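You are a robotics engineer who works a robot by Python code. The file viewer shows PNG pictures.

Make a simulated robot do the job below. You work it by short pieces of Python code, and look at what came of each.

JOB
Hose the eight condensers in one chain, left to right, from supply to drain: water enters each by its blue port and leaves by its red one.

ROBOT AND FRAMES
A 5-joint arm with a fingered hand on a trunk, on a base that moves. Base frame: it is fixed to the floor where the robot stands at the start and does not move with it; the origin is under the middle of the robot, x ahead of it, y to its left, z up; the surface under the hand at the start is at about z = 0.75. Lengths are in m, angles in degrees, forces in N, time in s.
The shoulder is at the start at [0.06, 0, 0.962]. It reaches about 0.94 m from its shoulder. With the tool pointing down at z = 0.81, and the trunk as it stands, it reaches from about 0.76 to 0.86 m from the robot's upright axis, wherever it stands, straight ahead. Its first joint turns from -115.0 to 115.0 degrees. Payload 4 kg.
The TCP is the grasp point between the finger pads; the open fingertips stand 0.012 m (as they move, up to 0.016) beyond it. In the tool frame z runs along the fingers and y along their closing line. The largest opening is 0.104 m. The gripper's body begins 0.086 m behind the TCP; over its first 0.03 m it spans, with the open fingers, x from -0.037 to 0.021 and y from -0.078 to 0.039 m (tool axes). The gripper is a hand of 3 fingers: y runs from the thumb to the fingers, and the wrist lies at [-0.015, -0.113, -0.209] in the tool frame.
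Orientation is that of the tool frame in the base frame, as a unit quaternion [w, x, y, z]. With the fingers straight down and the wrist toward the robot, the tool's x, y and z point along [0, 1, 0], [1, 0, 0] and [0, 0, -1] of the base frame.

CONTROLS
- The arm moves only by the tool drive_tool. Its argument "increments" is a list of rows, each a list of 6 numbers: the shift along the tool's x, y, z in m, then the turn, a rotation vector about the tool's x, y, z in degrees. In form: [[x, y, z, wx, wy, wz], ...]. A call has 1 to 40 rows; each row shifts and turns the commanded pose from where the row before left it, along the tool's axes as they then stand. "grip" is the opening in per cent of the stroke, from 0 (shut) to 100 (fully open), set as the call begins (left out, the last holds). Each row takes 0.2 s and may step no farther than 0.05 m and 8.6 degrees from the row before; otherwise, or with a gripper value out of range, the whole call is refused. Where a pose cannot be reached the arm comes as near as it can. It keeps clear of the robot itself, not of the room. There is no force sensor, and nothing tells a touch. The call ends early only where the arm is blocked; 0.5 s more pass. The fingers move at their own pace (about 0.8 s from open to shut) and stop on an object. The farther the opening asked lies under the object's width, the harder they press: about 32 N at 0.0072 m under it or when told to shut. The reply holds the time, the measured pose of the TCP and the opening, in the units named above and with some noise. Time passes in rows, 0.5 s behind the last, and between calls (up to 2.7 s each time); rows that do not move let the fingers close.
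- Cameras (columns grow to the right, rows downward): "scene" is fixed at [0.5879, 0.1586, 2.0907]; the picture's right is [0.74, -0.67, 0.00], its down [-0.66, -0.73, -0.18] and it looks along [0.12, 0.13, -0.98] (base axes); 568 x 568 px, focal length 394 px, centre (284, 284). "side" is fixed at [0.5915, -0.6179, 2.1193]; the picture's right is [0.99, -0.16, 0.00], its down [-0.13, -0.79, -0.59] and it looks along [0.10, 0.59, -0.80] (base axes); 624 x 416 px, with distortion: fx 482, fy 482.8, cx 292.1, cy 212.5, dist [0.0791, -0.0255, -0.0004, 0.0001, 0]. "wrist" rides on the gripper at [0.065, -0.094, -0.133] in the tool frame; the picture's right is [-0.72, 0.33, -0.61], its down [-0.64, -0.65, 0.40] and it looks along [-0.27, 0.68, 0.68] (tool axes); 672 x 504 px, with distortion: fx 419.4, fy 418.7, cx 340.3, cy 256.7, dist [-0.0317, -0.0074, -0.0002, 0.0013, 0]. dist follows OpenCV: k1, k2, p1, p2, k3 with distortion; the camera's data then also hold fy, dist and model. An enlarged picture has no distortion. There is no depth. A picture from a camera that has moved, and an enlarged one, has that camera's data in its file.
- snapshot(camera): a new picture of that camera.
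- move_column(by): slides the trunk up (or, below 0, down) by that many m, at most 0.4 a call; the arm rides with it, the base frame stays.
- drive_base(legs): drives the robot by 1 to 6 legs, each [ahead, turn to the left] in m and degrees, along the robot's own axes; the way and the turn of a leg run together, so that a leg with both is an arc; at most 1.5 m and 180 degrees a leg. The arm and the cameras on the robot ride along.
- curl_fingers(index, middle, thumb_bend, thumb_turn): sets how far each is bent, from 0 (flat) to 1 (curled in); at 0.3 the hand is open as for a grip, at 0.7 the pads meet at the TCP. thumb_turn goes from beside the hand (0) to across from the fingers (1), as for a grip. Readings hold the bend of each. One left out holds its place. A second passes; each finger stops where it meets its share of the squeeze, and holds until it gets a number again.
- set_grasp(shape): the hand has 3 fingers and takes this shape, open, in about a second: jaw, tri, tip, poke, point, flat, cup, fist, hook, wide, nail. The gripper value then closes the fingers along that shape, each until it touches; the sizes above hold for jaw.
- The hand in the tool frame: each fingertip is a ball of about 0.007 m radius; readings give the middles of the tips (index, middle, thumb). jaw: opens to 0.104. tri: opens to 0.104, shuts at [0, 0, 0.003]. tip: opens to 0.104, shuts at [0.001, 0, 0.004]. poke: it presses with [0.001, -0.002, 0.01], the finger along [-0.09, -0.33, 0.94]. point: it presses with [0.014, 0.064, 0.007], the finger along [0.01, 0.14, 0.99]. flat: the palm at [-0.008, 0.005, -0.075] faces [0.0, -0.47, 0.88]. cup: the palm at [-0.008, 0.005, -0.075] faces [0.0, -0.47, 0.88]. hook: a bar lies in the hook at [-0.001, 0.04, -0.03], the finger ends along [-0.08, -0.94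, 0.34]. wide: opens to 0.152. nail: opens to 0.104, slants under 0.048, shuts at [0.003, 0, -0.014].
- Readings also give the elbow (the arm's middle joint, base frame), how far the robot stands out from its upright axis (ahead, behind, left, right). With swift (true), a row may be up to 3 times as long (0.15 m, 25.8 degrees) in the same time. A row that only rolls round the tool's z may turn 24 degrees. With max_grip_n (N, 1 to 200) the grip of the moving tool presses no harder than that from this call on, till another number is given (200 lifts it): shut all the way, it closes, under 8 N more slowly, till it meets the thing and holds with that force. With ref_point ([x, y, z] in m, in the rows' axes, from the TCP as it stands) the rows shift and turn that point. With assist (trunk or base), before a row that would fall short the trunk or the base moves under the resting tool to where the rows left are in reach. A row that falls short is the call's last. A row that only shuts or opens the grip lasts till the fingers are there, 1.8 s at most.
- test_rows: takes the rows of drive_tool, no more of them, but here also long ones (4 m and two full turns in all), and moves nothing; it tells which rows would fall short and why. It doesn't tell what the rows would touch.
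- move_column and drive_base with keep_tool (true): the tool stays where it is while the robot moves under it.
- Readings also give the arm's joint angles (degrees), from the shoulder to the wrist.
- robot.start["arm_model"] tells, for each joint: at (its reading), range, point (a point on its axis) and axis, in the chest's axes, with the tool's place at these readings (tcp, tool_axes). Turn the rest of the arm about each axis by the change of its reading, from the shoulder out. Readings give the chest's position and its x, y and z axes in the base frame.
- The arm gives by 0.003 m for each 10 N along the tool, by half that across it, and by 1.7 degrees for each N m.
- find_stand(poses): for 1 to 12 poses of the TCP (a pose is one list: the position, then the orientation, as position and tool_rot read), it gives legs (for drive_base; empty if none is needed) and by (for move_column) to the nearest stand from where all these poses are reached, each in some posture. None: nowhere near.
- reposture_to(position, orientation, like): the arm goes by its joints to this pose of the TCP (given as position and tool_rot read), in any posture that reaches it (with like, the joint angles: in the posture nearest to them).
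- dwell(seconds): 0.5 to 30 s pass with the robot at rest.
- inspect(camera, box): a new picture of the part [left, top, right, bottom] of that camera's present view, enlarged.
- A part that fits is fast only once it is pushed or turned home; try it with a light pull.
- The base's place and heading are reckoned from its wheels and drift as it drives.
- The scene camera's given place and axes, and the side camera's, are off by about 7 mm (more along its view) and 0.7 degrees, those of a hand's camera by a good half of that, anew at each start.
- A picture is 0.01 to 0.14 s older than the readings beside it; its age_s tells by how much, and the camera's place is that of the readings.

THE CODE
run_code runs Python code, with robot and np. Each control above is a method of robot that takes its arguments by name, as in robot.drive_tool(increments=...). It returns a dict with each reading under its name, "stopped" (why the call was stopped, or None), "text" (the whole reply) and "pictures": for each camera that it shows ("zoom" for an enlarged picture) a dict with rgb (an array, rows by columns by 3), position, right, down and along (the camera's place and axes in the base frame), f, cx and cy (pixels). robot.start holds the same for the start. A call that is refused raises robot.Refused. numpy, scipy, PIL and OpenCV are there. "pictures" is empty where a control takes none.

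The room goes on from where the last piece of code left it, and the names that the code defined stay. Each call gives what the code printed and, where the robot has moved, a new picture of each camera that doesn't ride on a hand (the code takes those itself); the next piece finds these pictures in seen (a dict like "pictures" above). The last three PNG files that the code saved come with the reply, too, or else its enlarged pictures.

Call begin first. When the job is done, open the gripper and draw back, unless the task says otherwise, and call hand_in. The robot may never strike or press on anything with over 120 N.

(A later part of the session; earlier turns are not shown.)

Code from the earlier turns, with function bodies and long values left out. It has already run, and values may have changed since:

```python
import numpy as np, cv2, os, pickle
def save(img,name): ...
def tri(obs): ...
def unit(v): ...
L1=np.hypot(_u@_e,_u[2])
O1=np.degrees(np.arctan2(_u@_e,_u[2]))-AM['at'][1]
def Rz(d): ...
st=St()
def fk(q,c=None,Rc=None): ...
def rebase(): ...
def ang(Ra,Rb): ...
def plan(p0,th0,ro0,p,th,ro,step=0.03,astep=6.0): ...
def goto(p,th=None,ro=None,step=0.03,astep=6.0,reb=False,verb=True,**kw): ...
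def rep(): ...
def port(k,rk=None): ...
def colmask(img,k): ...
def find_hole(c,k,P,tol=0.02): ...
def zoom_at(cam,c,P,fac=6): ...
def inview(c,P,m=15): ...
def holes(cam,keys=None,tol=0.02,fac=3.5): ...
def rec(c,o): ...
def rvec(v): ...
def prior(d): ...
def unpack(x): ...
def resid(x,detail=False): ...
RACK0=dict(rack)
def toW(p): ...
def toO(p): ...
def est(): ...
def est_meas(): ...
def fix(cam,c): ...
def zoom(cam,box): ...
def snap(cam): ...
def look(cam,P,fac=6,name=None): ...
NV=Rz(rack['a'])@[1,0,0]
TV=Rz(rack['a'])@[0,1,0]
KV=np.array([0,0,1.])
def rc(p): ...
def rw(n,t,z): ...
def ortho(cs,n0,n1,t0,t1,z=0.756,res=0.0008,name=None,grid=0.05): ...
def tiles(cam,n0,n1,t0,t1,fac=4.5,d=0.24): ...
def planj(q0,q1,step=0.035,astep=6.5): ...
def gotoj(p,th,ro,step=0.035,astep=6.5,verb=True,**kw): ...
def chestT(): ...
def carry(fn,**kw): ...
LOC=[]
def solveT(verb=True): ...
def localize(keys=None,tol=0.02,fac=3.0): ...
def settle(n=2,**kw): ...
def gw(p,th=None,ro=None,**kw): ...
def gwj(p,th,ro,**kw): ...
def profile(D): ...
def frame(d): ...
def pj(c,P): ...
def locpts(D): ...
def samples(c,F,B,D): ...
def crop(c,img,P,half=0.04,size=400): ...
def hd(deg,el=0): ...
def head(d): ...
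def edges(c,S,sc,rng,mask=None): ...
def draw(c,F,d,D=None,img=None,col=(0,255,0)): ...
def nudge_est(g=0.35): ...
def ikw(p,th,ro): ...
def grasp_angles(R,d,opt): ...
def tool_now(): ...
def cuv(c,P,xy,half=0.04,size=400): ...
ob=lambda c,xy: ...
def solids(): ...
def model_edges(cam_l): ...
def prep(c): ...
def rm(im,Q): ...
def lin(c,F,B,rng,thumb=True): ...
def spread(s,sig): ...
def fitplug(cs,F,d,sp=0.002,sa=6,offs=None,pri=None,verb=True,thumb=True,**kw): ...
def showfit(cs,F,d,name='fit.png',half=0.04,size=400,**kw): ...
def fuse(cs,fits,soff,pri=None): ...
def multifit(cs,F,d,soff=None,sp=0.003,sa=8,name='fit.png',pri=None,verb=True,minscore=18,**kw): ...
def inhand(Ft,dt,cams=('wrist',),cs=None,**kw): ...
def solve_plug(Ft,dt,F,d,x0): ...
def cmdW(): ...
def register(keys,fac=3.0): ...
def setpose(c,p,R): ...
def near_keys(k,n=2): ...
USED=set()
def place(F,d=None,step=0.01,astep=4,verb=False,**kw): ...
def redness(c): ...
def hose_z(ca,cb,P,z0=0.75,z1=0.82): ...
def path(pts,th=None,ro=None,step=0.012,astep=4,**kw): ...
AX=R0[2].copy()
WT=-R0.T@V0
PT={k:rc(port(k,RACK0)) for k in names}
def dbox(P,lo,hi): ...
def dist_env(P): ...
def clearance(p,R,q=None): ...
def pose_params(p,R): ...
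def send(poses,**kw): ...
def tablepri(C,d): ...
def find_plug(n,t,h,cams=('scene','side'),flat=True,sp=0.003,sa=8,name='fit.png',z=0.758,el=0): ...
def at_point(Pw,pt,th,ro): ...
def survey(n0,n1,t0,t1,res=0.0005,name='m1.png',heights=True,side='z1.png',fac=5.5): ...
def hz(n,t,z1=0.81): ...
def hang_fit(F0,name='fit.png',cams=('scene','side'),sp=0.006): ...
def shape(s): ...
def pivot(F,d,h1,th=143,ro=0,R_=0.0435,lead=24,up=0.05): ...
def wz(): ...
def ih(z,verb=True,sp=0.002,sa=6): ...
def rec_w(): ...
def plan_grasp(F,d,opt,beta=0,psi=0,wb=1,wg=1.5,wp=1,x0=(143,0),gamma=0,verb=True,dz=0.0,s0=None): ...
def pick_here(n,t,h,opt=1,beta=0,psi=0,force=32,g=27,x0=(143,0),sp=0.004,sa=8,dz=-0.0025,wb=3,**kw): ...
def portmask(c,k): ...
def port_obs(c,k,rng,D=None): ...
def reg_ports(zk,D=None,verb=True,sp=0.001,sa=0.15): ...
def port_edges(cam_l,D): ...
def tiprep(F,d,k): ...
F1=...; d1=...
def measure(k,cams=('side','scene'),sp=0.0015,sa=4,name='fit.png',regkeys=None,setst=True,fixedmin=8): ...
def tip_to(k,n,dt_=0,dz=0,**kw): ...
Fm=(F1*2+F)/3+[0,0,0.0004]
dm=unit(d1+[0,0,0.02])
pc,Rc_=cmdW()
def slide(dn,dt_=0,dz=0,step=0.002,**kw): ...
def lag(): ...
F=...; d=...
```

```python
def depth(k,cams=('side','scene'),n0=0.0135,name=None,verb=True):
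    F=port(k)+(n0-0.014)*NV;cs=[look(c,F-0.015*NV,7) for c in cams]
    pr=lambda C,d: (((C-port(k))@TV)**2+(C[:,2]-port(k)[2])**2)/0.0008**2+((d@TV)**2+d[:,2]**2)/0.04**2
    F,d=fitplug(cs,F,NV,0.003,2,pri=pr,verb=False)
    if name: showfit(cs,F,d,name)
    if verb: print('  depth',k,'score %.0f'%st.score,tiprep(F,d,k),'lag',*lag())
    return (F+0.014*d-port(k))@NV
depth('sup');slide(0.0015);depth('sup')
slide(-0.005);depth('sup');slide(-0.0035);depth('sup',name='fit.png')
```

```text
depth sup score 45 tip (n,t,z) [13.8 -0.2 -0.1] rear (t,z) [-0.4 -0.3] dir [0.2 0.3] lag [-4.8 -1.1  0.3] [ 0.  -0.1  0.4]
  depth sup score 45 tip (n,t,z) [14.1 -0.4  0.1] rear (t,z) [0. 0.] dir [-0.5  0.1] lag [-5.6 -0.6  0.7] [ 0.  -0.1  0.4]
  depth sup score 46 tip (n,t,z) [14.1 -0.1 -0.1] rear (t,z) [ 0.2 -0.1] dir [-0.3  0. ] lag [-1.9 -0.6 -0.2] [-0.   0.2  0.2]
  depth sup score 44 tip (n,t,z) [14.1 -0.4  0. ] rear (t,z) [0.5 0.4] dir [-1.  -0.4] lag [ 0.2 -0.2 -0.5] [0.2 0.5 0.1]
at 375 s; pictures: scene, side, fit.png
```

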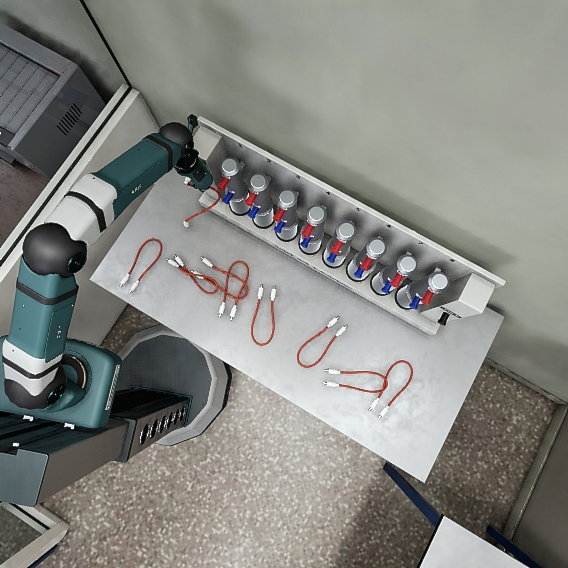

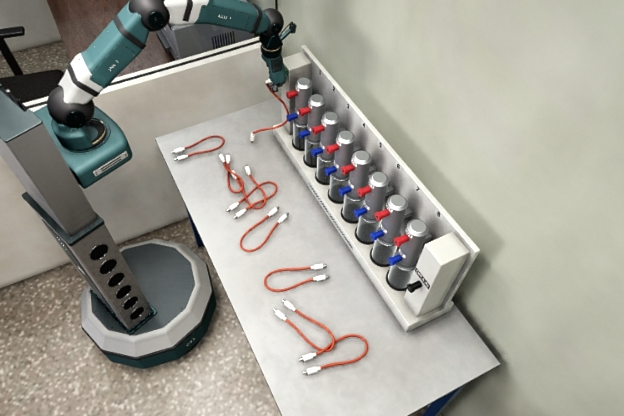

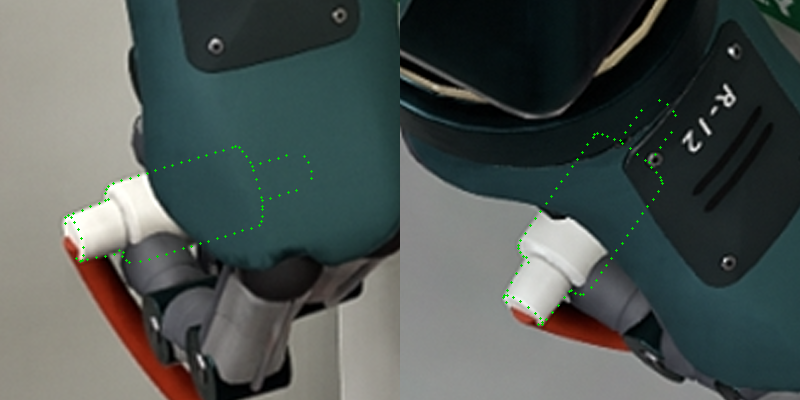

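```python
slide(-0.003);depth('sup');slide(0.003)
def release(k,g=32):
    settle(3,grip=g);USED.add(k)
    p,R=cmdW();gw(p-0.004*NV,step=0.004,verb=False)
    gw(p-0.006*NV-0.035*R[:,2],step=0.01,verb=False)
    gw(p-0.09*NV-0.05*R[:,2]+[0,0,0.02],step=0.02,verb=False)
release('sup')
gwj(rw(-0.2,0.17,1.15),165,30)
depth('sup',name='fit.png')
zs=look('scene',rw(-0.07,0.0,0.88),4.5,'z1.png');zd=look('side',rw(-0.07,0.0,0.9),3.5,'z2.png')
```

```text
depth sup score 37 tip (n,t,z) [14.   0.  -0.2] rear (t,z) [1.9 1.3] dir [-2.1 -1.7] lag [2.6 0.  0.3] [ 0.2  0.5 -0.2]
t 385.4 p [0.5092 0.8221 1.1494] err mm [ 0.  -0.6 -0.8] fk [-0.4 -1.6 -1.4] ang [-0.2  0.1 -0.1] q [ -2.7  13.8 107.3  43.7  29.9] gap 0.0345
  depth sup score 148 tip (n,t,z) [13.7 -0.  -0.3] rear (t,z) [1.  0.6] dir [-1.2 -0.9] lag [-0.5 -1.  -1.1] [-0.2  0.1 -0.1]
at 385 s; pictures: scene, side, fit.png, z1.png, z2.png
```

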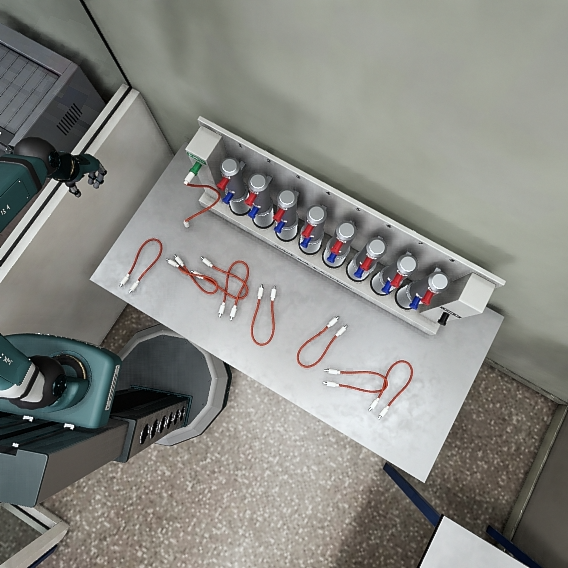

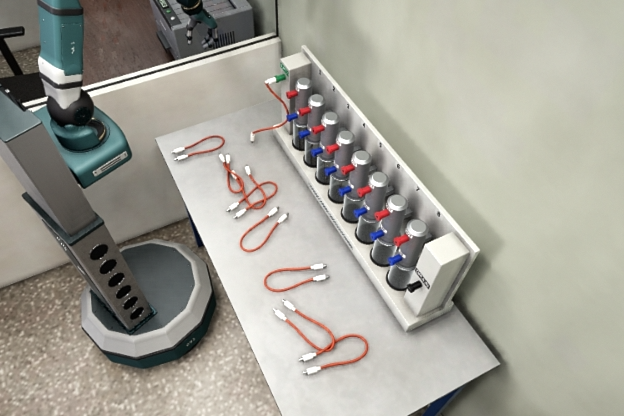

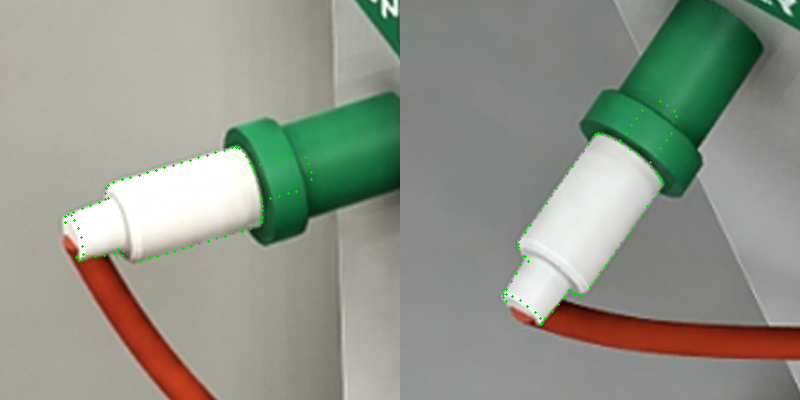

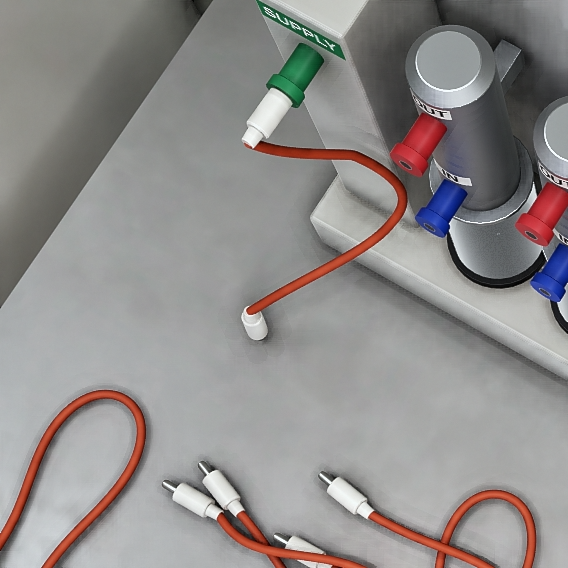

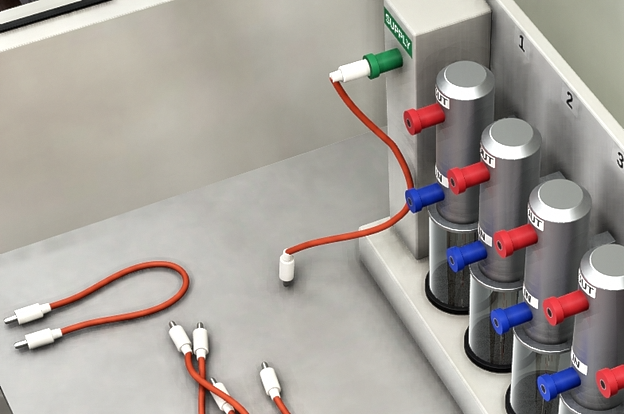

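```python
PC=rw(-0.22,-0.33,1.13)
BG={c:look(c,PC,2.6 if c=='side' else 2.4) for c in ('scene','side')}
settle(2,grip=12)
VH=[]
for th,ro in [(180,0),(180,60),(180,120),(180,-120),(180,-60),(135,-90),(135,90),(95,90),(95,0),(95,-90),(95,170),(120,-140)]:
    p=at_point(PC,np.array([0,-0.05,-0.09]),th,ro)
    try: gwj(p,th,ro,verb=False)
    except ValueError as e: print(th,ro,e);continue
    settle(1);pose=tool_now()
    for c in BG: VH.append((look(c,PC,2.6 if c=='side' else 2.4),pose))
def seg(z):
    b=BG[z['name']]['rgb'].astype(np.float32);f=z['rgb'].astype(np.float32)
    b=cv2.GaussianBlur(b,(0,0),1);f=cv2.GaussianBlur(f,(0,0),1)
    g=np.median((f+5)/(b+5),axis=(0,1));dlt=np.abs(f/g-b).max(-1)/(b.mean(-1)+40)
    m=(dlt>0.16).astype(np.uint8);m=cv2.morphologyEx(m,cv2.MORPH_CLOSE,np.ones((5,5),np.uint8));return m
print(len(VH))
save(np.hstack([cv2.resize(np.vstack([z['rgb'],np.repeat(seg(z)[...,None]*255,3,2)]),(300,560)) for z,_ in VH[4:16:2]]),'z1.png')
```

```text
24
at 451 s; pictures: scene, side, z1.png
```

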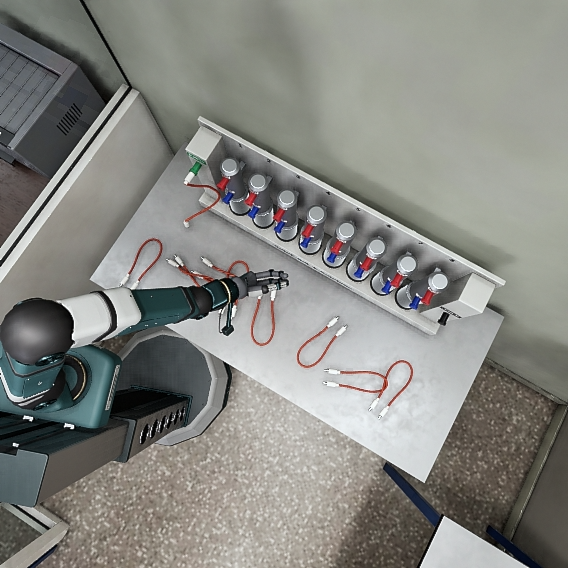

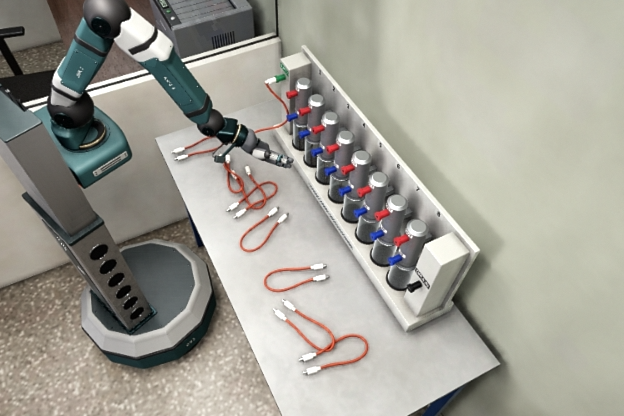

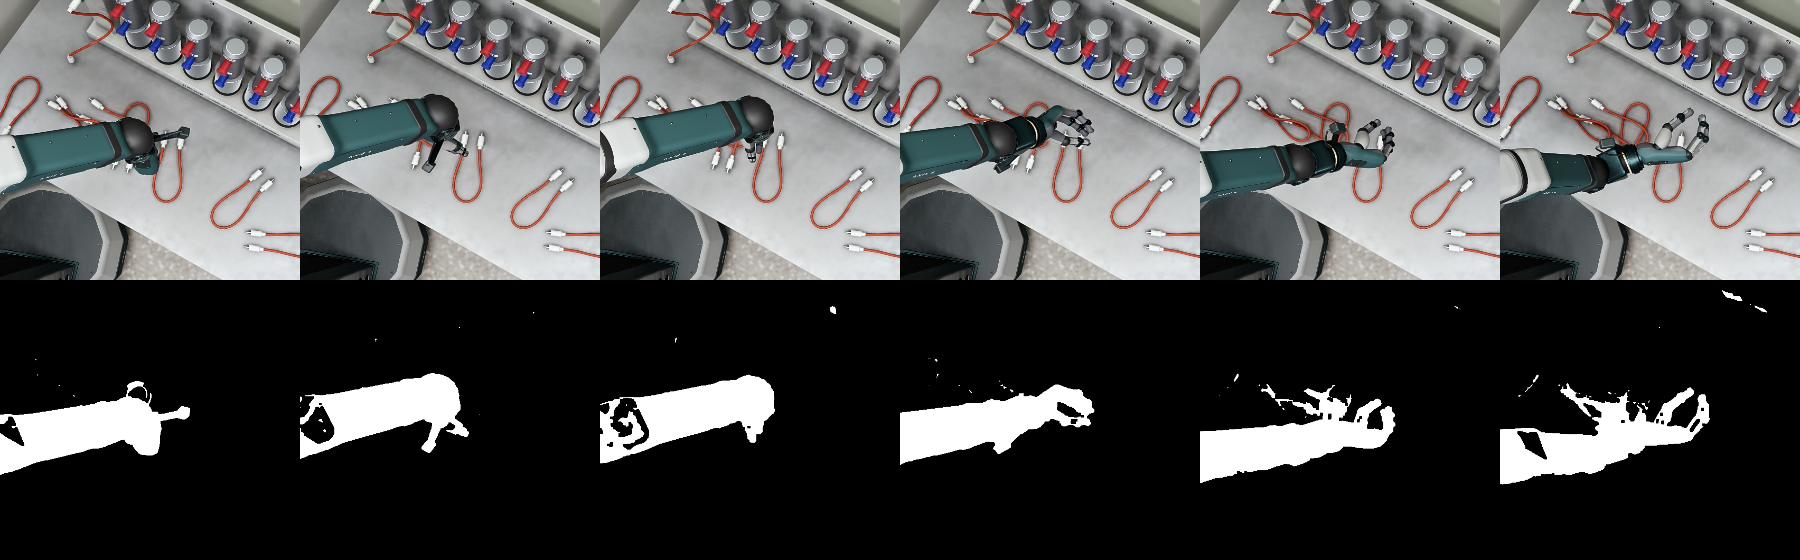

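```python
from scipy.ndimage import binary_opening, binary_erosion, label, binary_fill_holes
gx,gy,gz=np.arange(-0.07,0.11,0.002),np.arange(-0.18,0.08,0.002),np.arange(-0.27,0.02,0.002)
G=np.stack(np.meshgrid(gx,gy,gz,indexing='ij'),-1).reshape(-1,3);votes=np.zeros(len(G),np.int8)
for z,(p,R) in VH:
    m=seg(z);h=binary_fill_holes(m)&(m==0);lb,nl=label(h);ar=np.bincount(lb.ravel());m=m|((ar[lb]<250)&h)
    live=votes<3;uv=np.round(pj(z,p+G[live]@R.T)).astype(int);H,W=m.shape
    ins=(uv[:,0]>=0)&(uv[:,0]<W)&(uv[:,1]>=0)&(uv[:,1]<H);out=np.zeros(len(uv),np.int8);out[ins]=m[uv[ins,1],uv[ins,0]]==0;votes[live]+=out
V=(votes<3).reshape(len(gx),len(gy),len(gz));V=binary_opening(V,iterations=1)
HP=G[(V&~binary_erosion(V)).ravel()];print(len(HP),HP.min(0),HP.max(0))
SV=np.cross(AX,[1,0,0]);SV*=np.sign(SV[1])
hs,hu,hx=HP@SV,-HP@AX,HP[:,0]
def pic(a,b,v,ar,br,lo,hi):
    im=np.full((int((br[1]-br[0])/0.0005),int((ar[1]-ar[0])/0.0005),3),255,np.uint8)
    cm=cv2.applyColorMap(np.clip((v-lo)/(hi-lo)*255,0,255).astype(np.uint8)[:,None],cv2.COLORMAP_JET)[:,0,::-1]
    for i in np.argsort(v): cv2.circle(im,(int((a[i]-ar[0])/0.0005),int((br[1]-b[i])/0.0005)),3,tuple(int(c) for c in cm[i]),-1)
    return im
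ims=[]
for sg in (1,-1):
    im=pic(hs,hu,sg*hx,(-0.06,0.13),(-0.03,0.29),0.0,0.045)
    for s_,u_ in ((0,0),(0,0.1),(0.092,0.1),(0.092,0)): cv2.circle(im,(int((s_+0.06)/0.0005),int((0.29-u_)/0.0005)),24,(0,0,0),1)
    ims.append(im)
ims.append(pic(hx,hu,-hs,(-0.07,0.11),(-0.03,0.29),-0.09,0.02))
save(np.hstack(ims),'z1.png')
for u0 in (0.03,0.05,0.07,0.09,0.11,0.13,0.15,0.17,0.19):
    m=(np.abs(hu-u0)<0.01);m2=m&(np.abs(hs)<0.014)
    print(u0,'all x',hx[m].min().round(3),hx[m].max().round(3),'s',hs[m].min().round(3),hs[m].max().round(3),'| near s=0 x',(hx[m2].min().round(3),hx[m2].max().round(3)) if m2.any() else None)
```

```text
14333 [-0.054 -0.158 -0.254] [0.08  0.05  0.012]
0.03 all x -0.02 0.018 s -0.018 0.08 | near s=0 x (np.float64(-0.01), np.float64(0.012))
0.05 all x -0.032 0.022 s -0.008 0.083 | near s=0 x (np.float64(-0.012), np.float64(0.016))
0.07 all x -0.032 0.022 s -0.009 0.083 | near s=0 x (np.float64(-0.012), np.float64(0.016))
0.09 all x -0.034 0.022 s 0.011 0.079 | near s=0 x (np.float64(-0.004), np.float64(0.0))
0.11 all x -0.044 0.02 s 0.009 0.071 | near s=0 x (np.float64(-0.03), np.float64(0.0))
0.13 all x -0.046 0.018 s 0.003 0.068 | near s=0 x (np.float64(-0.036), np.float64(0.004))
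0.15 all x -0.048 0.034 s 0.0 0.071 | near s=0 x (np.float64(-0.04), np.float64(0.032))
0.17 all x -0.05 0.078 s -0.005 0.072 | near s=0 x (np.float64(-0.042), np.float64(0.078))
0.19 all x -0.05 0.08 s -0.006 0.071 | near s=0 x (np.float64(-0.044), np.float64(0.08))
at 451 s; pictures: z1.png
```

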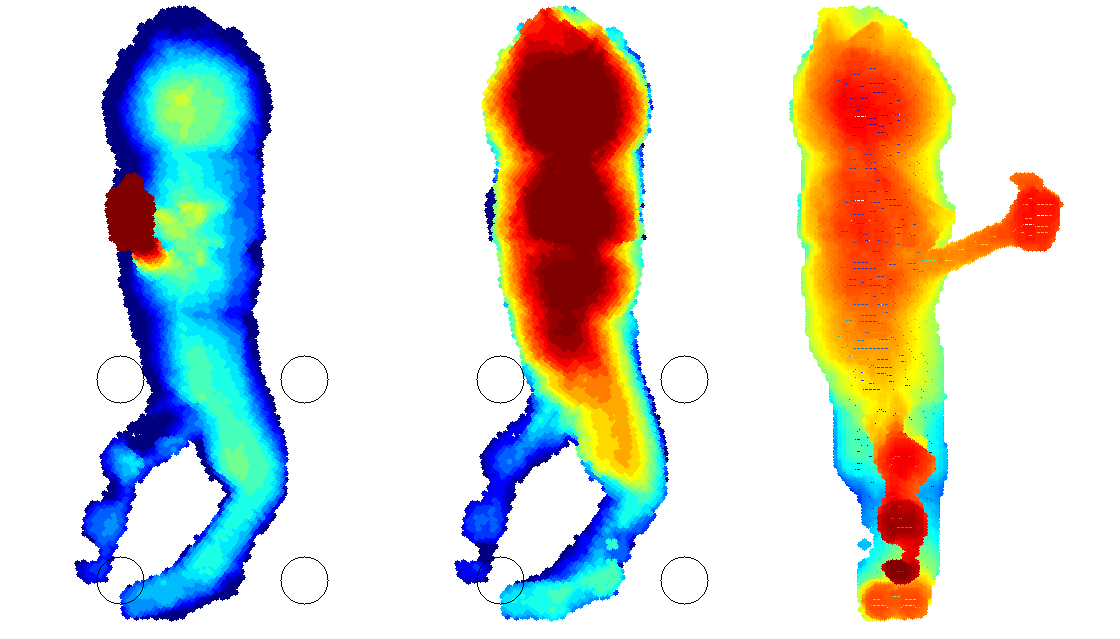

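```python
_k=np.round(HP/0.004).astype(int);_,_i=np.unique(_k,axis=0,return_index=True);HQ=HP[_i];HQ=HQ[(-HQ@AX>0.028)&(-HQ@AX<0.27)]
SPH=[('wrist',WT,0.039),('thumbbase',0.012*SV-0.075*AX+np.array([0.004,0,0]),0.014),('thumb0',0.022*SV-0.087*AX+np.array([0.002,0,0]),0.014)]
def dist_env(P):
    o={'table':dbox(P,[-0.424,-1.06,0.64],[0.18,0.235,0.75]),'partition':dbox(P,[-2,0.375,0],[1,0.5,1.45]),'desk':dbox(P,[-1.6,-2,0],[-0.47,-1.14,0.8])}
    if P[:,0].max()<-0.12: return o
    o.update({'plate':dbox(P,[0,-0.885,0.7],[0.13,0.06,0.797]),'panel':dbox(P,[0.118,-0.885,0.7],[0.2,0.06,1.118]),
       'supbox':dbox(P,[0.031,-0.037,0.7],[0.12,0.035,1.107]),'drainbox':dbox(P,[0.031,-0.865,0.7],[0.12,-0.79,1.107]),'wall':dbox(P,[0.22,-2,0],[1,2,3])})
    i=np.clip(np.round(-P[:,1]/0.092),1,8);o['condenser']=np.hypot(np.maximum(0,np.hypot(P[:,0]-0.058,P[:,1]+0.092*i)-0.03),np.maximum(0,P[:,2]-1.089))
    tm=P[:,1].mean()
    for k,c in PT.items():
        if abs(c[1]-tm)>0.3: continue
        r=np.hypot(P[:,1]-c[1],P[:,2]-c[2]);dd=np.hypot(np.maximum(0,r-0.012),np.maximum(0,np.maximum(-P[:,0],P[:,0]-0.03)))
        if k in USED: dd=np.minimum(dd,np.hypot(np.maximum(0,r-0.008),np.maximum(0,np.maximum(-0.04-P[:,0],P[:,0]))))
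        o[k]=dd
    return o
def clearance(p,R,q=None):
    nm=[s[0] for s in SPH];C=[p+R@s[1] for s in SPH];r=[s[2] for s in SPH]
    if q is not None:
        a=np.radians(q[1]+O1);el=toW(st.c+st.Rc@(np.array([0.06,0,0])+Rz(-q[0])@[L1*np.sin(a),0,L1*np.cos(a)]))
        for u in (0.15,0.3,0.45,0.6,0.8,1): nm.append('forearm');C.append(C[0]+(el-C[0])*u);r.append(0.043+0.015*u)
    n0=len(C);C=np.vstack([C,p+HQ@R.T])-RACK0['o'];r=np.r_[r,np.full(len(HQ),0.001)];P=np.c_[C@NV,C@TV,C[:,2]];best=(9,'','')
    for k,v in dist_env(P).items():
        v=v-r;i=v.argmin()
        if v[i]<best[0]: best=(round(float(v[i]),4),nm[i] if i<n0 else 'hand%s'%(HQ[i-n0]*1e3).round().astype(int).tolist(),k)
    return best
st.margin=0.003
def ideal(opt,beta,zc=0.003):
    b=np.radians(beta);dt=np.array([opt*np.cos(b),0,np.sin(b)]);return np.array([0,-0.001,zc])+dt*(0.0137 if opt>0 else 0.0183),dt
for opt in (1,-1):
    for beta in (0,5,10,15,20):
        p_,th_,ro_,q_,ok=solve_plug(*ideal(opt,beta),port('b1'),NV,(175,90*opt));print(opt,beta,round(th_),round(ro_),ok,clearance(p_,ikw(p_,th_,ro_)[0],q_))
LOC.clear();st.Tp=st.T.copy()
for p,th,ro in [(rw(-0.17,-0.16,1.0),125,0),(rw(-0.16,-0.10,1.02),130,-70)]:
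    gwj(p,th,ro,verb=False);settle();nudge_est(0.25);localize(tol=0.008)
Fh,dh=hang_fit(tri([(zs,(256,328)),(zd,(287,268))])[0]-[0,0,0.014])
for beta in (10,15,20):
    p_,th_,ro_,q_,ok=solve_plug(*ideal(-1,beta),Fh,dh,(100,-90));print(beta,round(th_),round(ro_),q_.round(),ok,clearance(p_,ikw(p_,th_,ro_)[0],q_))
```

```text
1 0 180 82 True (0.0042, 'thumbbase', 'r1')
1 5 176 85 True (0.0078, 'thumbbase', 'r1')
1 10 172 88 True (0.0125, 'thumbbase', 'r1')
1 15 168 91 True (0.0179, 'thumbbase', 'r1')
1 20 164 94 True (0.0226, 'hand[10, -18, -22]', 'b1')
-1 0 180 -91 True (0.0035, 'hand[-46, -54, -154]', 'supbox')
-1 5 176 -94 True (0.0067, 'hand[-2, 6, -118]', 'sup')
-1 10 172 -97 True (0.0075, 'hand[-14, 2, -118]', 'sup')
-1 15 168 -100 True (0.0078, 'hand[-14, 2, -118]', 'sup')
-1 20 164 -103 True (0.0097, 'hand[-18, 2, -116]', 'sup')
holes ['b1', 'r1', 'b2', 'r2', 'b7']
T [ 0.0012  0.0021  0.0002 -0.3505] cost 0.2 views 1 tcp shift mm [-0.   0.2  0.4] base [-0.6868 -0.0667  1.2128]
holes ['r2', 'b3']
T [ 0.0008  0.002   0.0001 -0.3787] cost 0.9 views 2 tcp shift mm [-0.  -0.4 -0.1] base [-0.687  -0.0668  1.2127]
  scene score 24 off 4.3 mm depth 1.1 mm, in-view angle 3.3
  side score 82 off 4.6 mm depth -0.7 mm, in-view angle -3.3
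plug [-0.0844  0.041   0.7704] (np.float64(72.2), np.float64(-71.9))
10 252 -112 [   7.  108.    0.   12.    0.  132. -112.] False (0.0048, 'hand[74, -106, -136]', 'supbox')
15 248 -115 [   7.  107.    0.   12.    0.  129. -115.] False (-0.0009, 'hand[74, -106, -136]', 'supbox')
20 244 -118 [   7.  106.    0.   12.    0.  125. -118.] False (-0.001, 'hand[66, -118, -146]', 'supbox')
at 460 s; pictures: scene, side, fit.png
```

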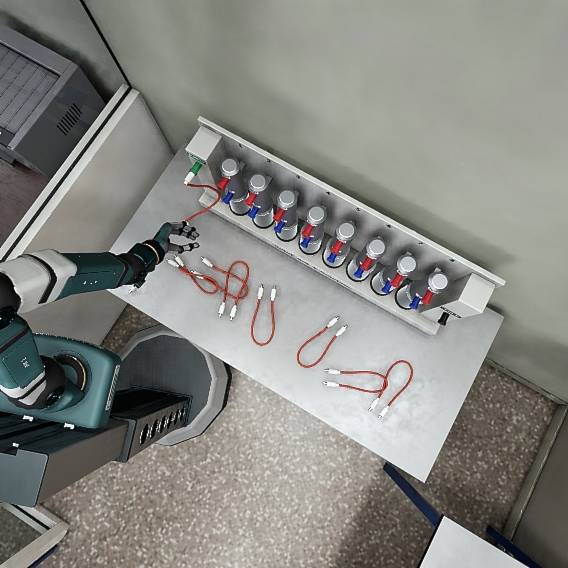

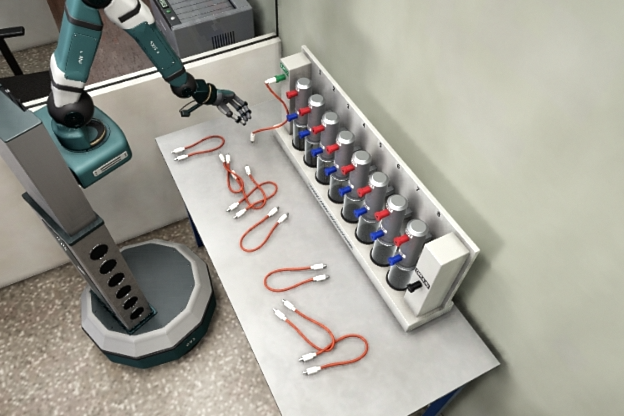

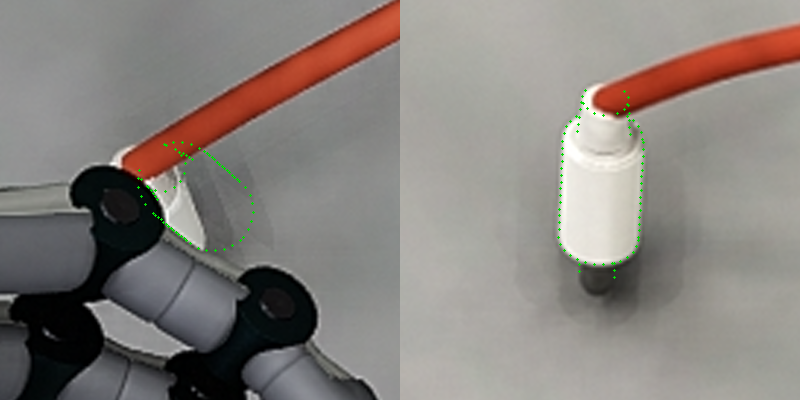

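```python
F0=tri([(zs,(256,328)),(zd,(287,268))])[0]-[0,0,0.014];print(rc(F0))
gwj(rw(-0.16,0.0,0.90),120,90,grip=45);settle();nudge_est(0.25)
p,R,c,o=register(['b1','b2','b3','r1','r2'])
cs=[setpose(look('wrist',F0+[0,0,0.012],4),p,R),look('side',F0+[0,0,0.012],7),look('scene',F0+[0,0,0.012],7)]
Fh,dh=multifit(cs,F0,-KV,[0.0005]*3,0.004,10);print(rc(Fh),head(dh))
for beta in (8,12,15,20):
    p_,th_,ro_,q_,ok=solve_plug(*ideal(-1,beta),Fh,dh,(100,90));print(beta,round(th_),round(ro_),q_.round(),ok,clearance(p_,ikw(p_,th_,ro_)[0],q_))
save(c['rgb'],'w.png')
```

```text
[-0.0904  0.0384  0.768 ]
t 465.9 p [0.5965 0.6718 0.8997] err mm [-0.5 -0.2 -0.2] fk [-0.4 -0.5 -1.1] ang [-0.   0.1 -0.1] q [ 18.9  58.8 135.3 -74.2  90. ] gap 0.0453
  reg ['b1'] [0.2 0.3 0.2] [ 0.02 -0.01 -0.03] cost 0.1
  wrist score 2 off 3.2 mm depth -4.6 mm, in-view angle 6.4
  side score 80 off 0.2 mm depth -6.8 mm, in-view angle 0.1
  scene score 72 off 0.1 mm depth -5.8 mm, in-view angle -0.1
[-0.0894  0.0439  0.7649] (np.float64(152.7), np.float64(-83.9))
8 102 88 [ 15.  90.   0. 100.   0. -89.  88.] True (0.013, 'hand[-46, -52, -116]', 'table')
12 105 86 [ 15.  88.   0. 102.   0. -85.  86.] True (0.0214, 'hand[-32, 14, -86]', 'table')
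15 107 84 [ 15.  86.   0. 103.   0. -83.  84.] True (0.0263, 'hand[-32, 14, -86]', 'table')
20 111 81 [ 15.  83.   0. 106.   0. -78.  81.] True (0.0333, 'hand[-10, -26, -18]', 'table')
at 466 s; pictures: scene, side, fit.png, w.png
```

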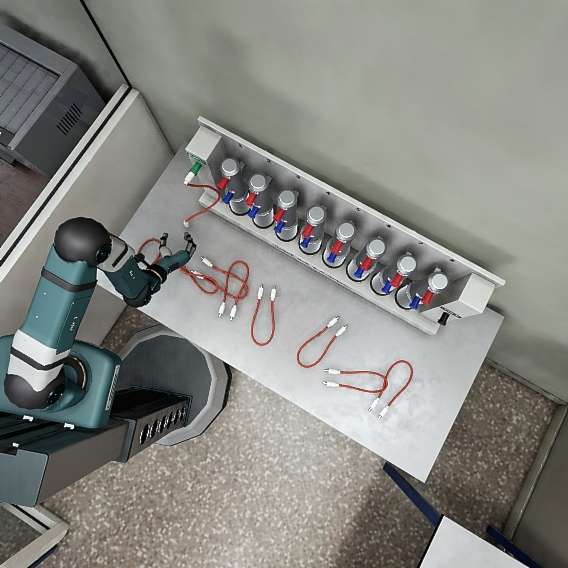

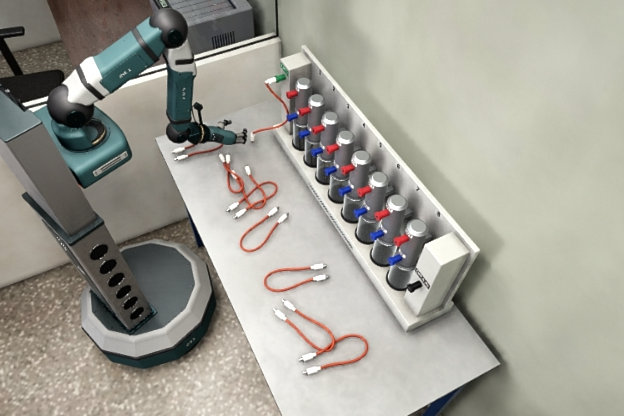

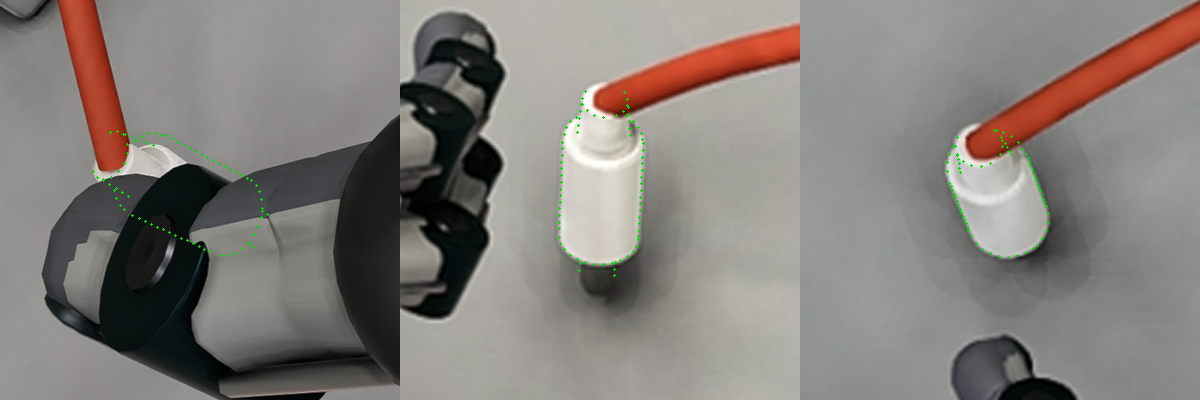

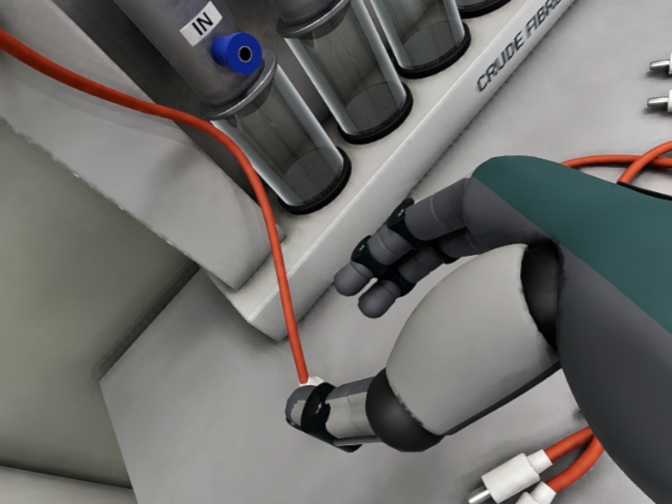

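```python
for i in range(2):
    Fh,dh=fitplug(cs[1:],Fh,dh,0.002,6);print(rc(Fh),head(dh))
showfit(cs[1:],Fh,dh,'fit1.png')
gp,gth,gro,q_,ok=solve_plug(*ideal(-1,11),Fh,dh,(100,90));Rg=ikw(gp,gth,gro)[0];print(gth,gro,ok,clearance(gp,Rg,q_))
gw(gp-0.035*Rg[:,2]+[0,0,0.02],gth,gro,step=0.02,verb=False)
gw(gp-0.018*Rg[:,2],step=0.008);settle(1)
z=look('wrist',Fh-0.014*dh,3.2);z['wmin']=75
F1,d1=fitplug([z],Fh,dh,0.002,4,thumb=False);print(rc(F1),head(d1));showfit([z],F1,d1,'fit2.png',size=500);
```

```text
fit score [80.0, 81.6] offs [[-0.0, 0.0], [-0.0, 0.0]]
[-0.0894  0.044   0.7642] (np.float64(158.6), np.float64(-84.0))
fit score [79.9, 81.3] offs [[-0.0, 0.0], [-0.0, 0.0]]
[-0.0893  0.0441  0.7641] (np.float64(160.0), np.float64(-83.9))
104.24650960405505 85.96273440311164 True (0.0199, 'hand[-46, -52, -116]', 'table')
t 469.1 p [0.6469 0.7158 0.7869] err mm [ 2.5 -0.8 -0.2] fk [ 0.1 -0.7 -0.2] ang [-0.1  0.2 -0.3] q [ 16.1  88.1 104.2 -88.3  85.9] gap 0.0453
fit score [78.5] offs [[-0.0, 0.0]]
[-0.0895  0.0428  0.7647] (np.float64(155.4), np.float64(-84.6))
at 469 s; pictures: scene, side, fit1.png, fit2.png
```

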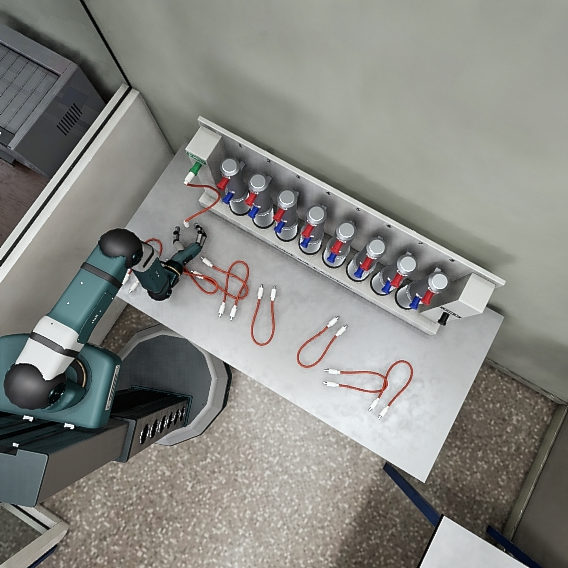

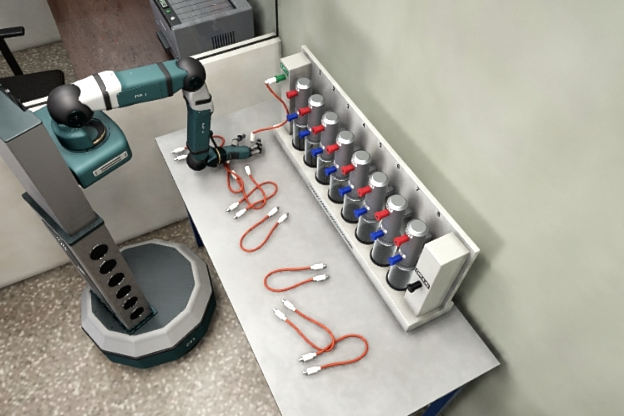

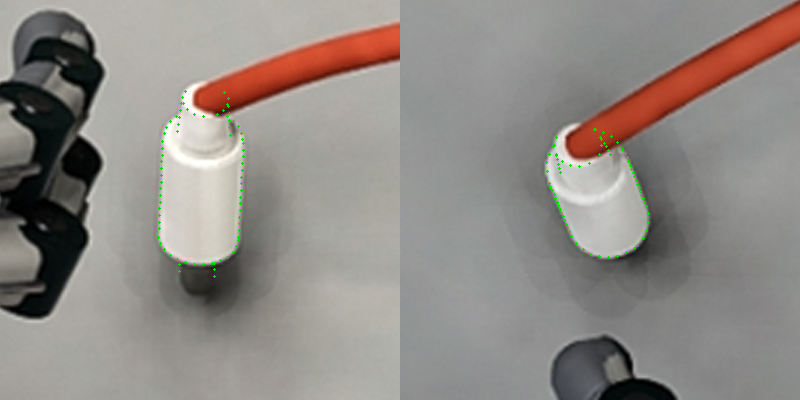

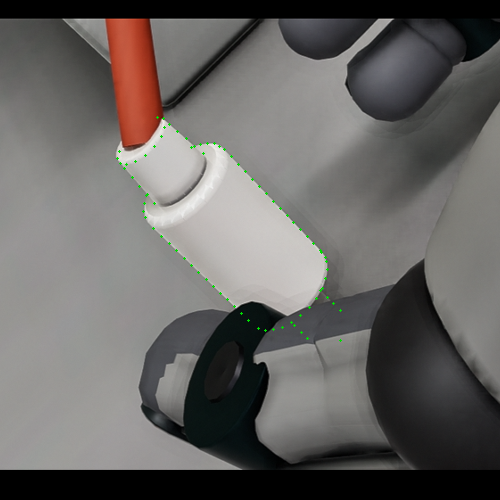

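```python
Fg=F1*0.75+Fh*0.25;dg=unit(d1+dh)
st.Ft,st.dt=ideal(-1,11,0.0028)
gp,gth,gro,q_,ok=solve_plug(st.Ft,st.dt,Fg,dg,(gth,gro))
gw(gp,gth,gro,step=0.005,grip=30);settle(1)
z0=rec_w();z0['wmin']=75;Ft,dt=ih(z0)
settle(3,grip=0,max_grip_n=15);settle(2,grip=0,max_grip_n=32);rep()
z1=rec_w();z1['wmin']=75;st.Ft,st.dt=ih(z1)
gw(toW(st.cp)+[0,0,0.03]-0.01*NV,step=0.01)
z2=rec_w();z2['wmin']=75;st.Ft,st.dt=ih(z2)
save(np.hstack([showfit([z],*z['fit'],None) for z in (z0,z1,z2)]),'fit.png')
look('side',toW(st.cp),7,'z1.png');
```

```text
t 470.7 p [0.655  0.7301 0.7834] err mm [ 1.9 -0.8  0.2] fk [ 0.5 -1.4 -0.4] ang [-0.1  0.2 -0. ] q [ 15.1  88.8 101.2 -86.3  86. ] gap 0.0315
  t 470.9 score 44 C [-3.4 -2.3  4.3] beta 5.8 psi -4.2 tips [[22.7, 4.0], [23.4, 3.9], [-23.1, 3.4]]
t 473.3 p [0.6549 0.7299 0.7834] err mm [ 1.8 -1.   0.2] fk [ 0.5 -1.4 -0.2] ang [-0.1  0.1 -0.2] q [ 15.1  88.7 101.3 -86.2  86. ] gap 0.0066
  t 473.3 score 44 C [-3.2 -2.5  4.2] beta 10.9 psi -6.1 tips [[10.4, 4.3], [10.2, 4.3], [-14.8, 3.3]]
t 474.5 p [0.6453 0.7264 0.8132] err mm [ 1.7 -1.6 -0. ] fk [ 0.9 -1.2 -0.2] ang [-0.3  0.1 -0.1] q [ 15.   83.8 107.9 -87.9  86. ] gap 0.0066
  t 474.5 score 47 C [-2.9 -2.4  4.3] beta 11.2 psi -5.2 tips [[9.3, 4.4], [9.6, 3.5], [-14.8, 3.3]]
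at 474 s; pictures: scene, side, fit.png, z1.png
```

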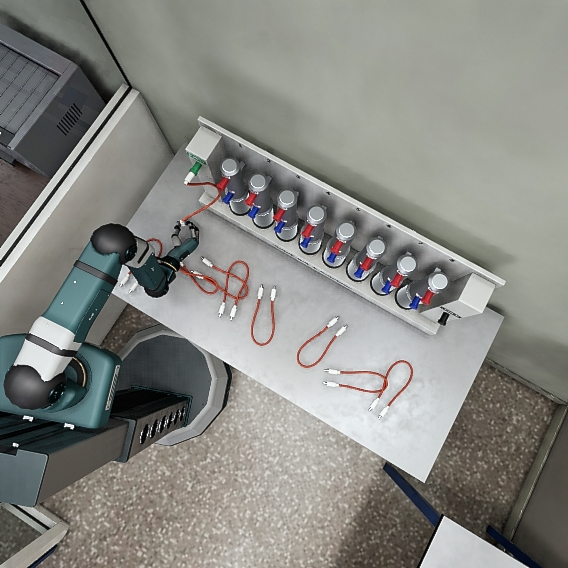

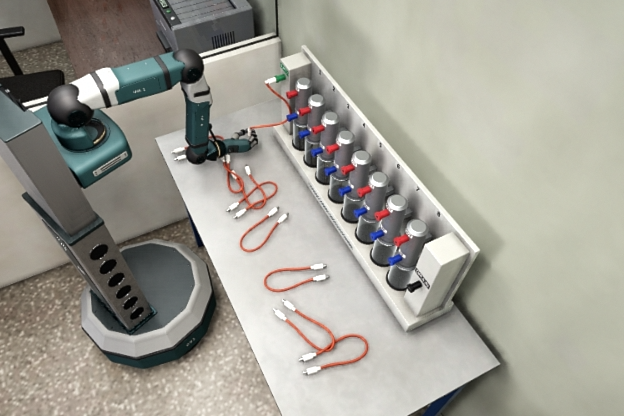

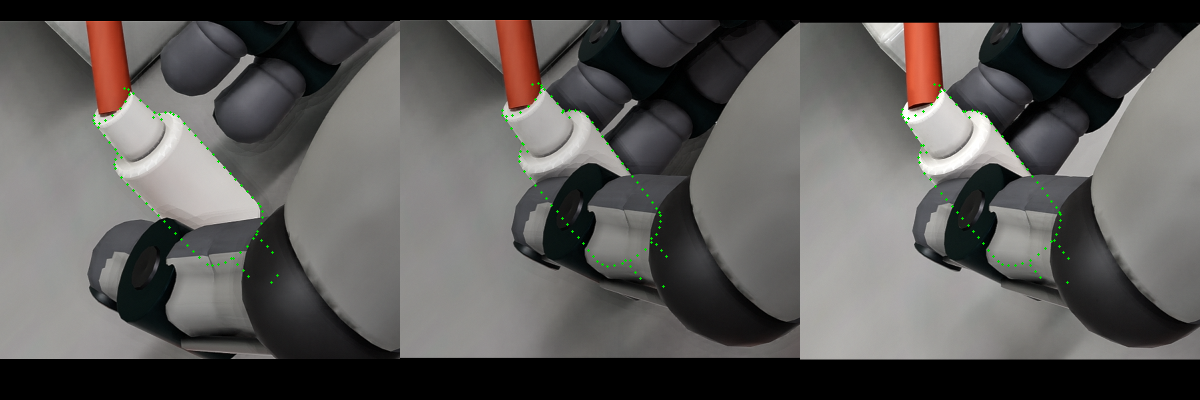

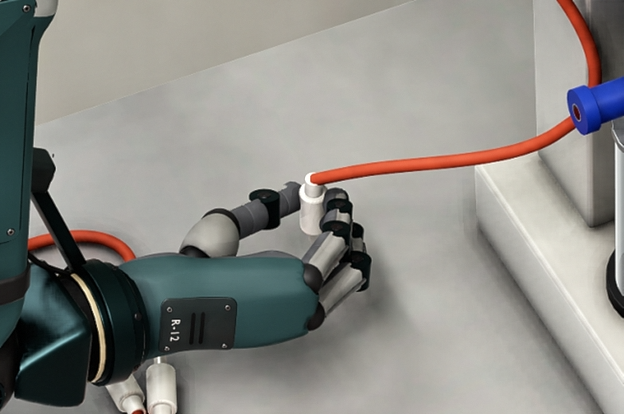

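```python
p_,th_,ro_,q_,ok=solve_plug(st.Ft,st.dt,port('b1')-0.085*NV,NV,(172,-95));print(th_,ro_,ok)
path([(rw(-0.15,0.03,0.88),115,75),(rw(-0.18,0.0,0.94),145,0),(rw(-0.15,-0.06,0.955),165,-60),(p_,th_,ro_)],step=0.015,astep=5);rep();print(st.worst)
z=rec_w();z['wmin']=75;st.Ft,st.dt=ih(z);showfit([z],*z['fit'])
look('side',rw(-0.07,-0.05,0.95),4,'z1.png');look('scene',rw(-0.07,-0.05,0.95),5,'z2.png');
```

```text
174.24374583213768 -101.4045704302325 True
t 484.5 p [0.6776 0.6029 0.9532] err mm [ 1.3 -1.3  1.1] fk [ 0.  -1.3  1.1] ang [0.  0.1 0.5] q [  20.8   42.2   98.5   33.2 -101.2] gap 0.0026
(0.0532, 'hand[-38, -26, -114]', 'sup')
  t 484.5 score 38 C [-2.2 -2.7  6.2] beta 18.4 psi 0.1 tips [[8.3, 5.3], [8.2, 3.1], [-14.5, 3.4]]
at 484 s; pictures: scene, side, fit.png, z1.png, z2.png
```

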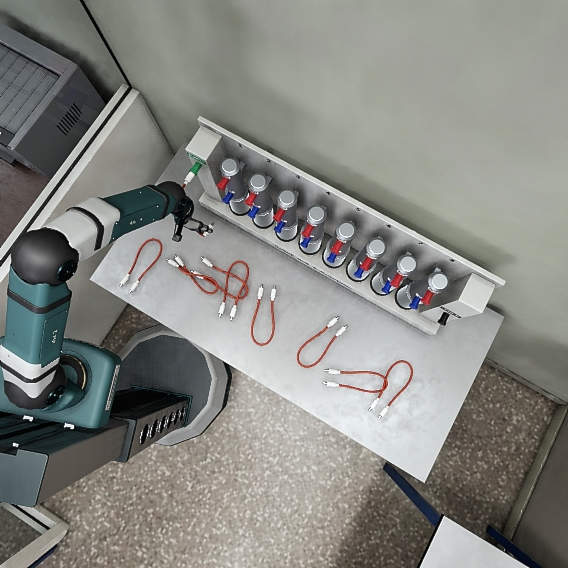

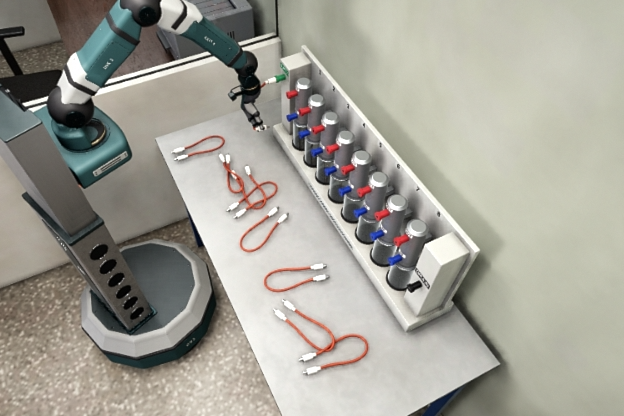

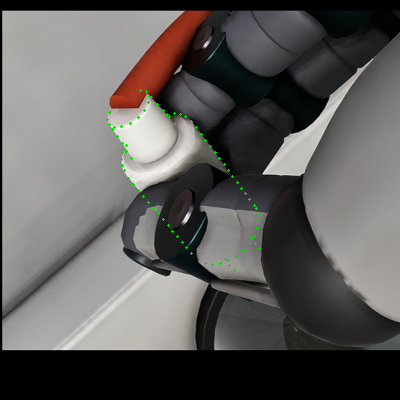

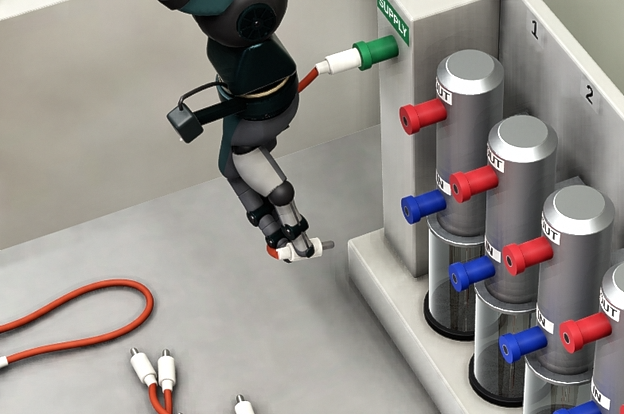

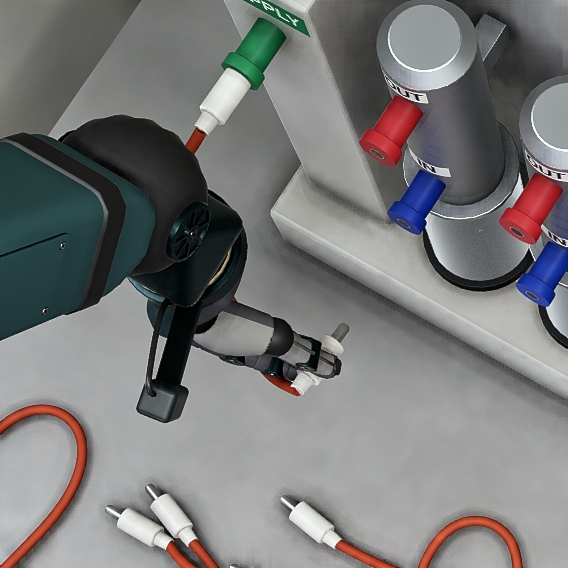

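```python
def measureB(k,sp=0.002,sa=6,name='fit.png',wrist=True):
    pc,Rc_=cmdW();F=pc+Rc_@st.Ft;d=Rc_@st.dt
    fx=[look(c,F-0.008*d,7) for c in ('side','scene')]
    if wrist: zw=look('wrist',F-0.02*d,3.2);zw['wmin']=75
    F,d=fitplug(fx,F,d,sp,sa,verb=False);s1=st.score
    if wrist: F,d=fitplug(fx+[zw],F,d,0.001,3,offs=[0,0,0.0012],verb=False);fx.append(zw)
    if name: showfit(fx,F,d,name,half=0.036)
    st.Ft,st.dt=Rc_.T@(F-pc),Rc_.T@d;dt=st.dt;C=st.Ft-0.0152*dt;st.F,st.d=F,d;st.sw=s1
    print('t %.1f score %.0f/%.0f'%(st.r['clock'],s1,st.score),tiprep(F,d,k),'| hand C',(C*1e3).round(1),'beta %.1f psi %.1f'%(np.degrees(np.arcsin(dt[2])),np.degrees(np.arcsin(dt[1]))),'gap',st.gap)
    return F,d
def tipn(k): 
    e=st.F+0.014*st.d-port(k);return e@NV,np.hypot(e@TV,e[2])
F,d=measureB('b1',0.003,8,'fit0.png',wrist=False)
if st.sw>30:
    tip_to('b1',-0.006,step=0.02,astep=6)
    if st.gap>0.0008:
        F,d=measureB('b1',0.002,6,'fit1.png',wrist=False)
        if st.sw>30:
            tip_to('b1',-0.002,step=0.006);
            F,d=measureB('b1',0.0015,4,'fit2.png',wrist=False)
rep()
```

```text
t 484.5 score 111/111 tip (n,t,z) [-72.1  -2.3  -6.1] rear (t,z) [-2.2  3.7] dir [ -0.2 -10.9] | hand C [-1.9 -3.8  6. ] beta 19.9 psi 1.5 gap 0.0026
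t 485.9 score 90/90 tip (n,t,z) [-5.5  0.1  1.3] rear (t,z) [-0.3  2.3] dir [ 0.5 -1.2] | hand C [-2.8 -5.1  4.8] beta 20.5 psi 2.6 gap 0.0026
t 486.5 score 87/87 tip (n,t,z) [-1.2 -0.  -0.8] rear (t,z) [ 0.  -0.7] dir [-0.1 -0.1] | hand C [-3.4 -4.6  5.6] beta 20.6 psi 2.6 gap 0.0026
t 486.5 p [0.7435 0.6251 0.9515] err mm [ 2.1 -1.6  1.5] fk [ 0.9 -1.1  1.8] ang [0.1 0.  0.1] q [  20.5   46.    93.    23.1 -101. ] gap 0.0026
at 487 s; pictures: scene, side, fit0.png, fit1.png, fit2.png
```

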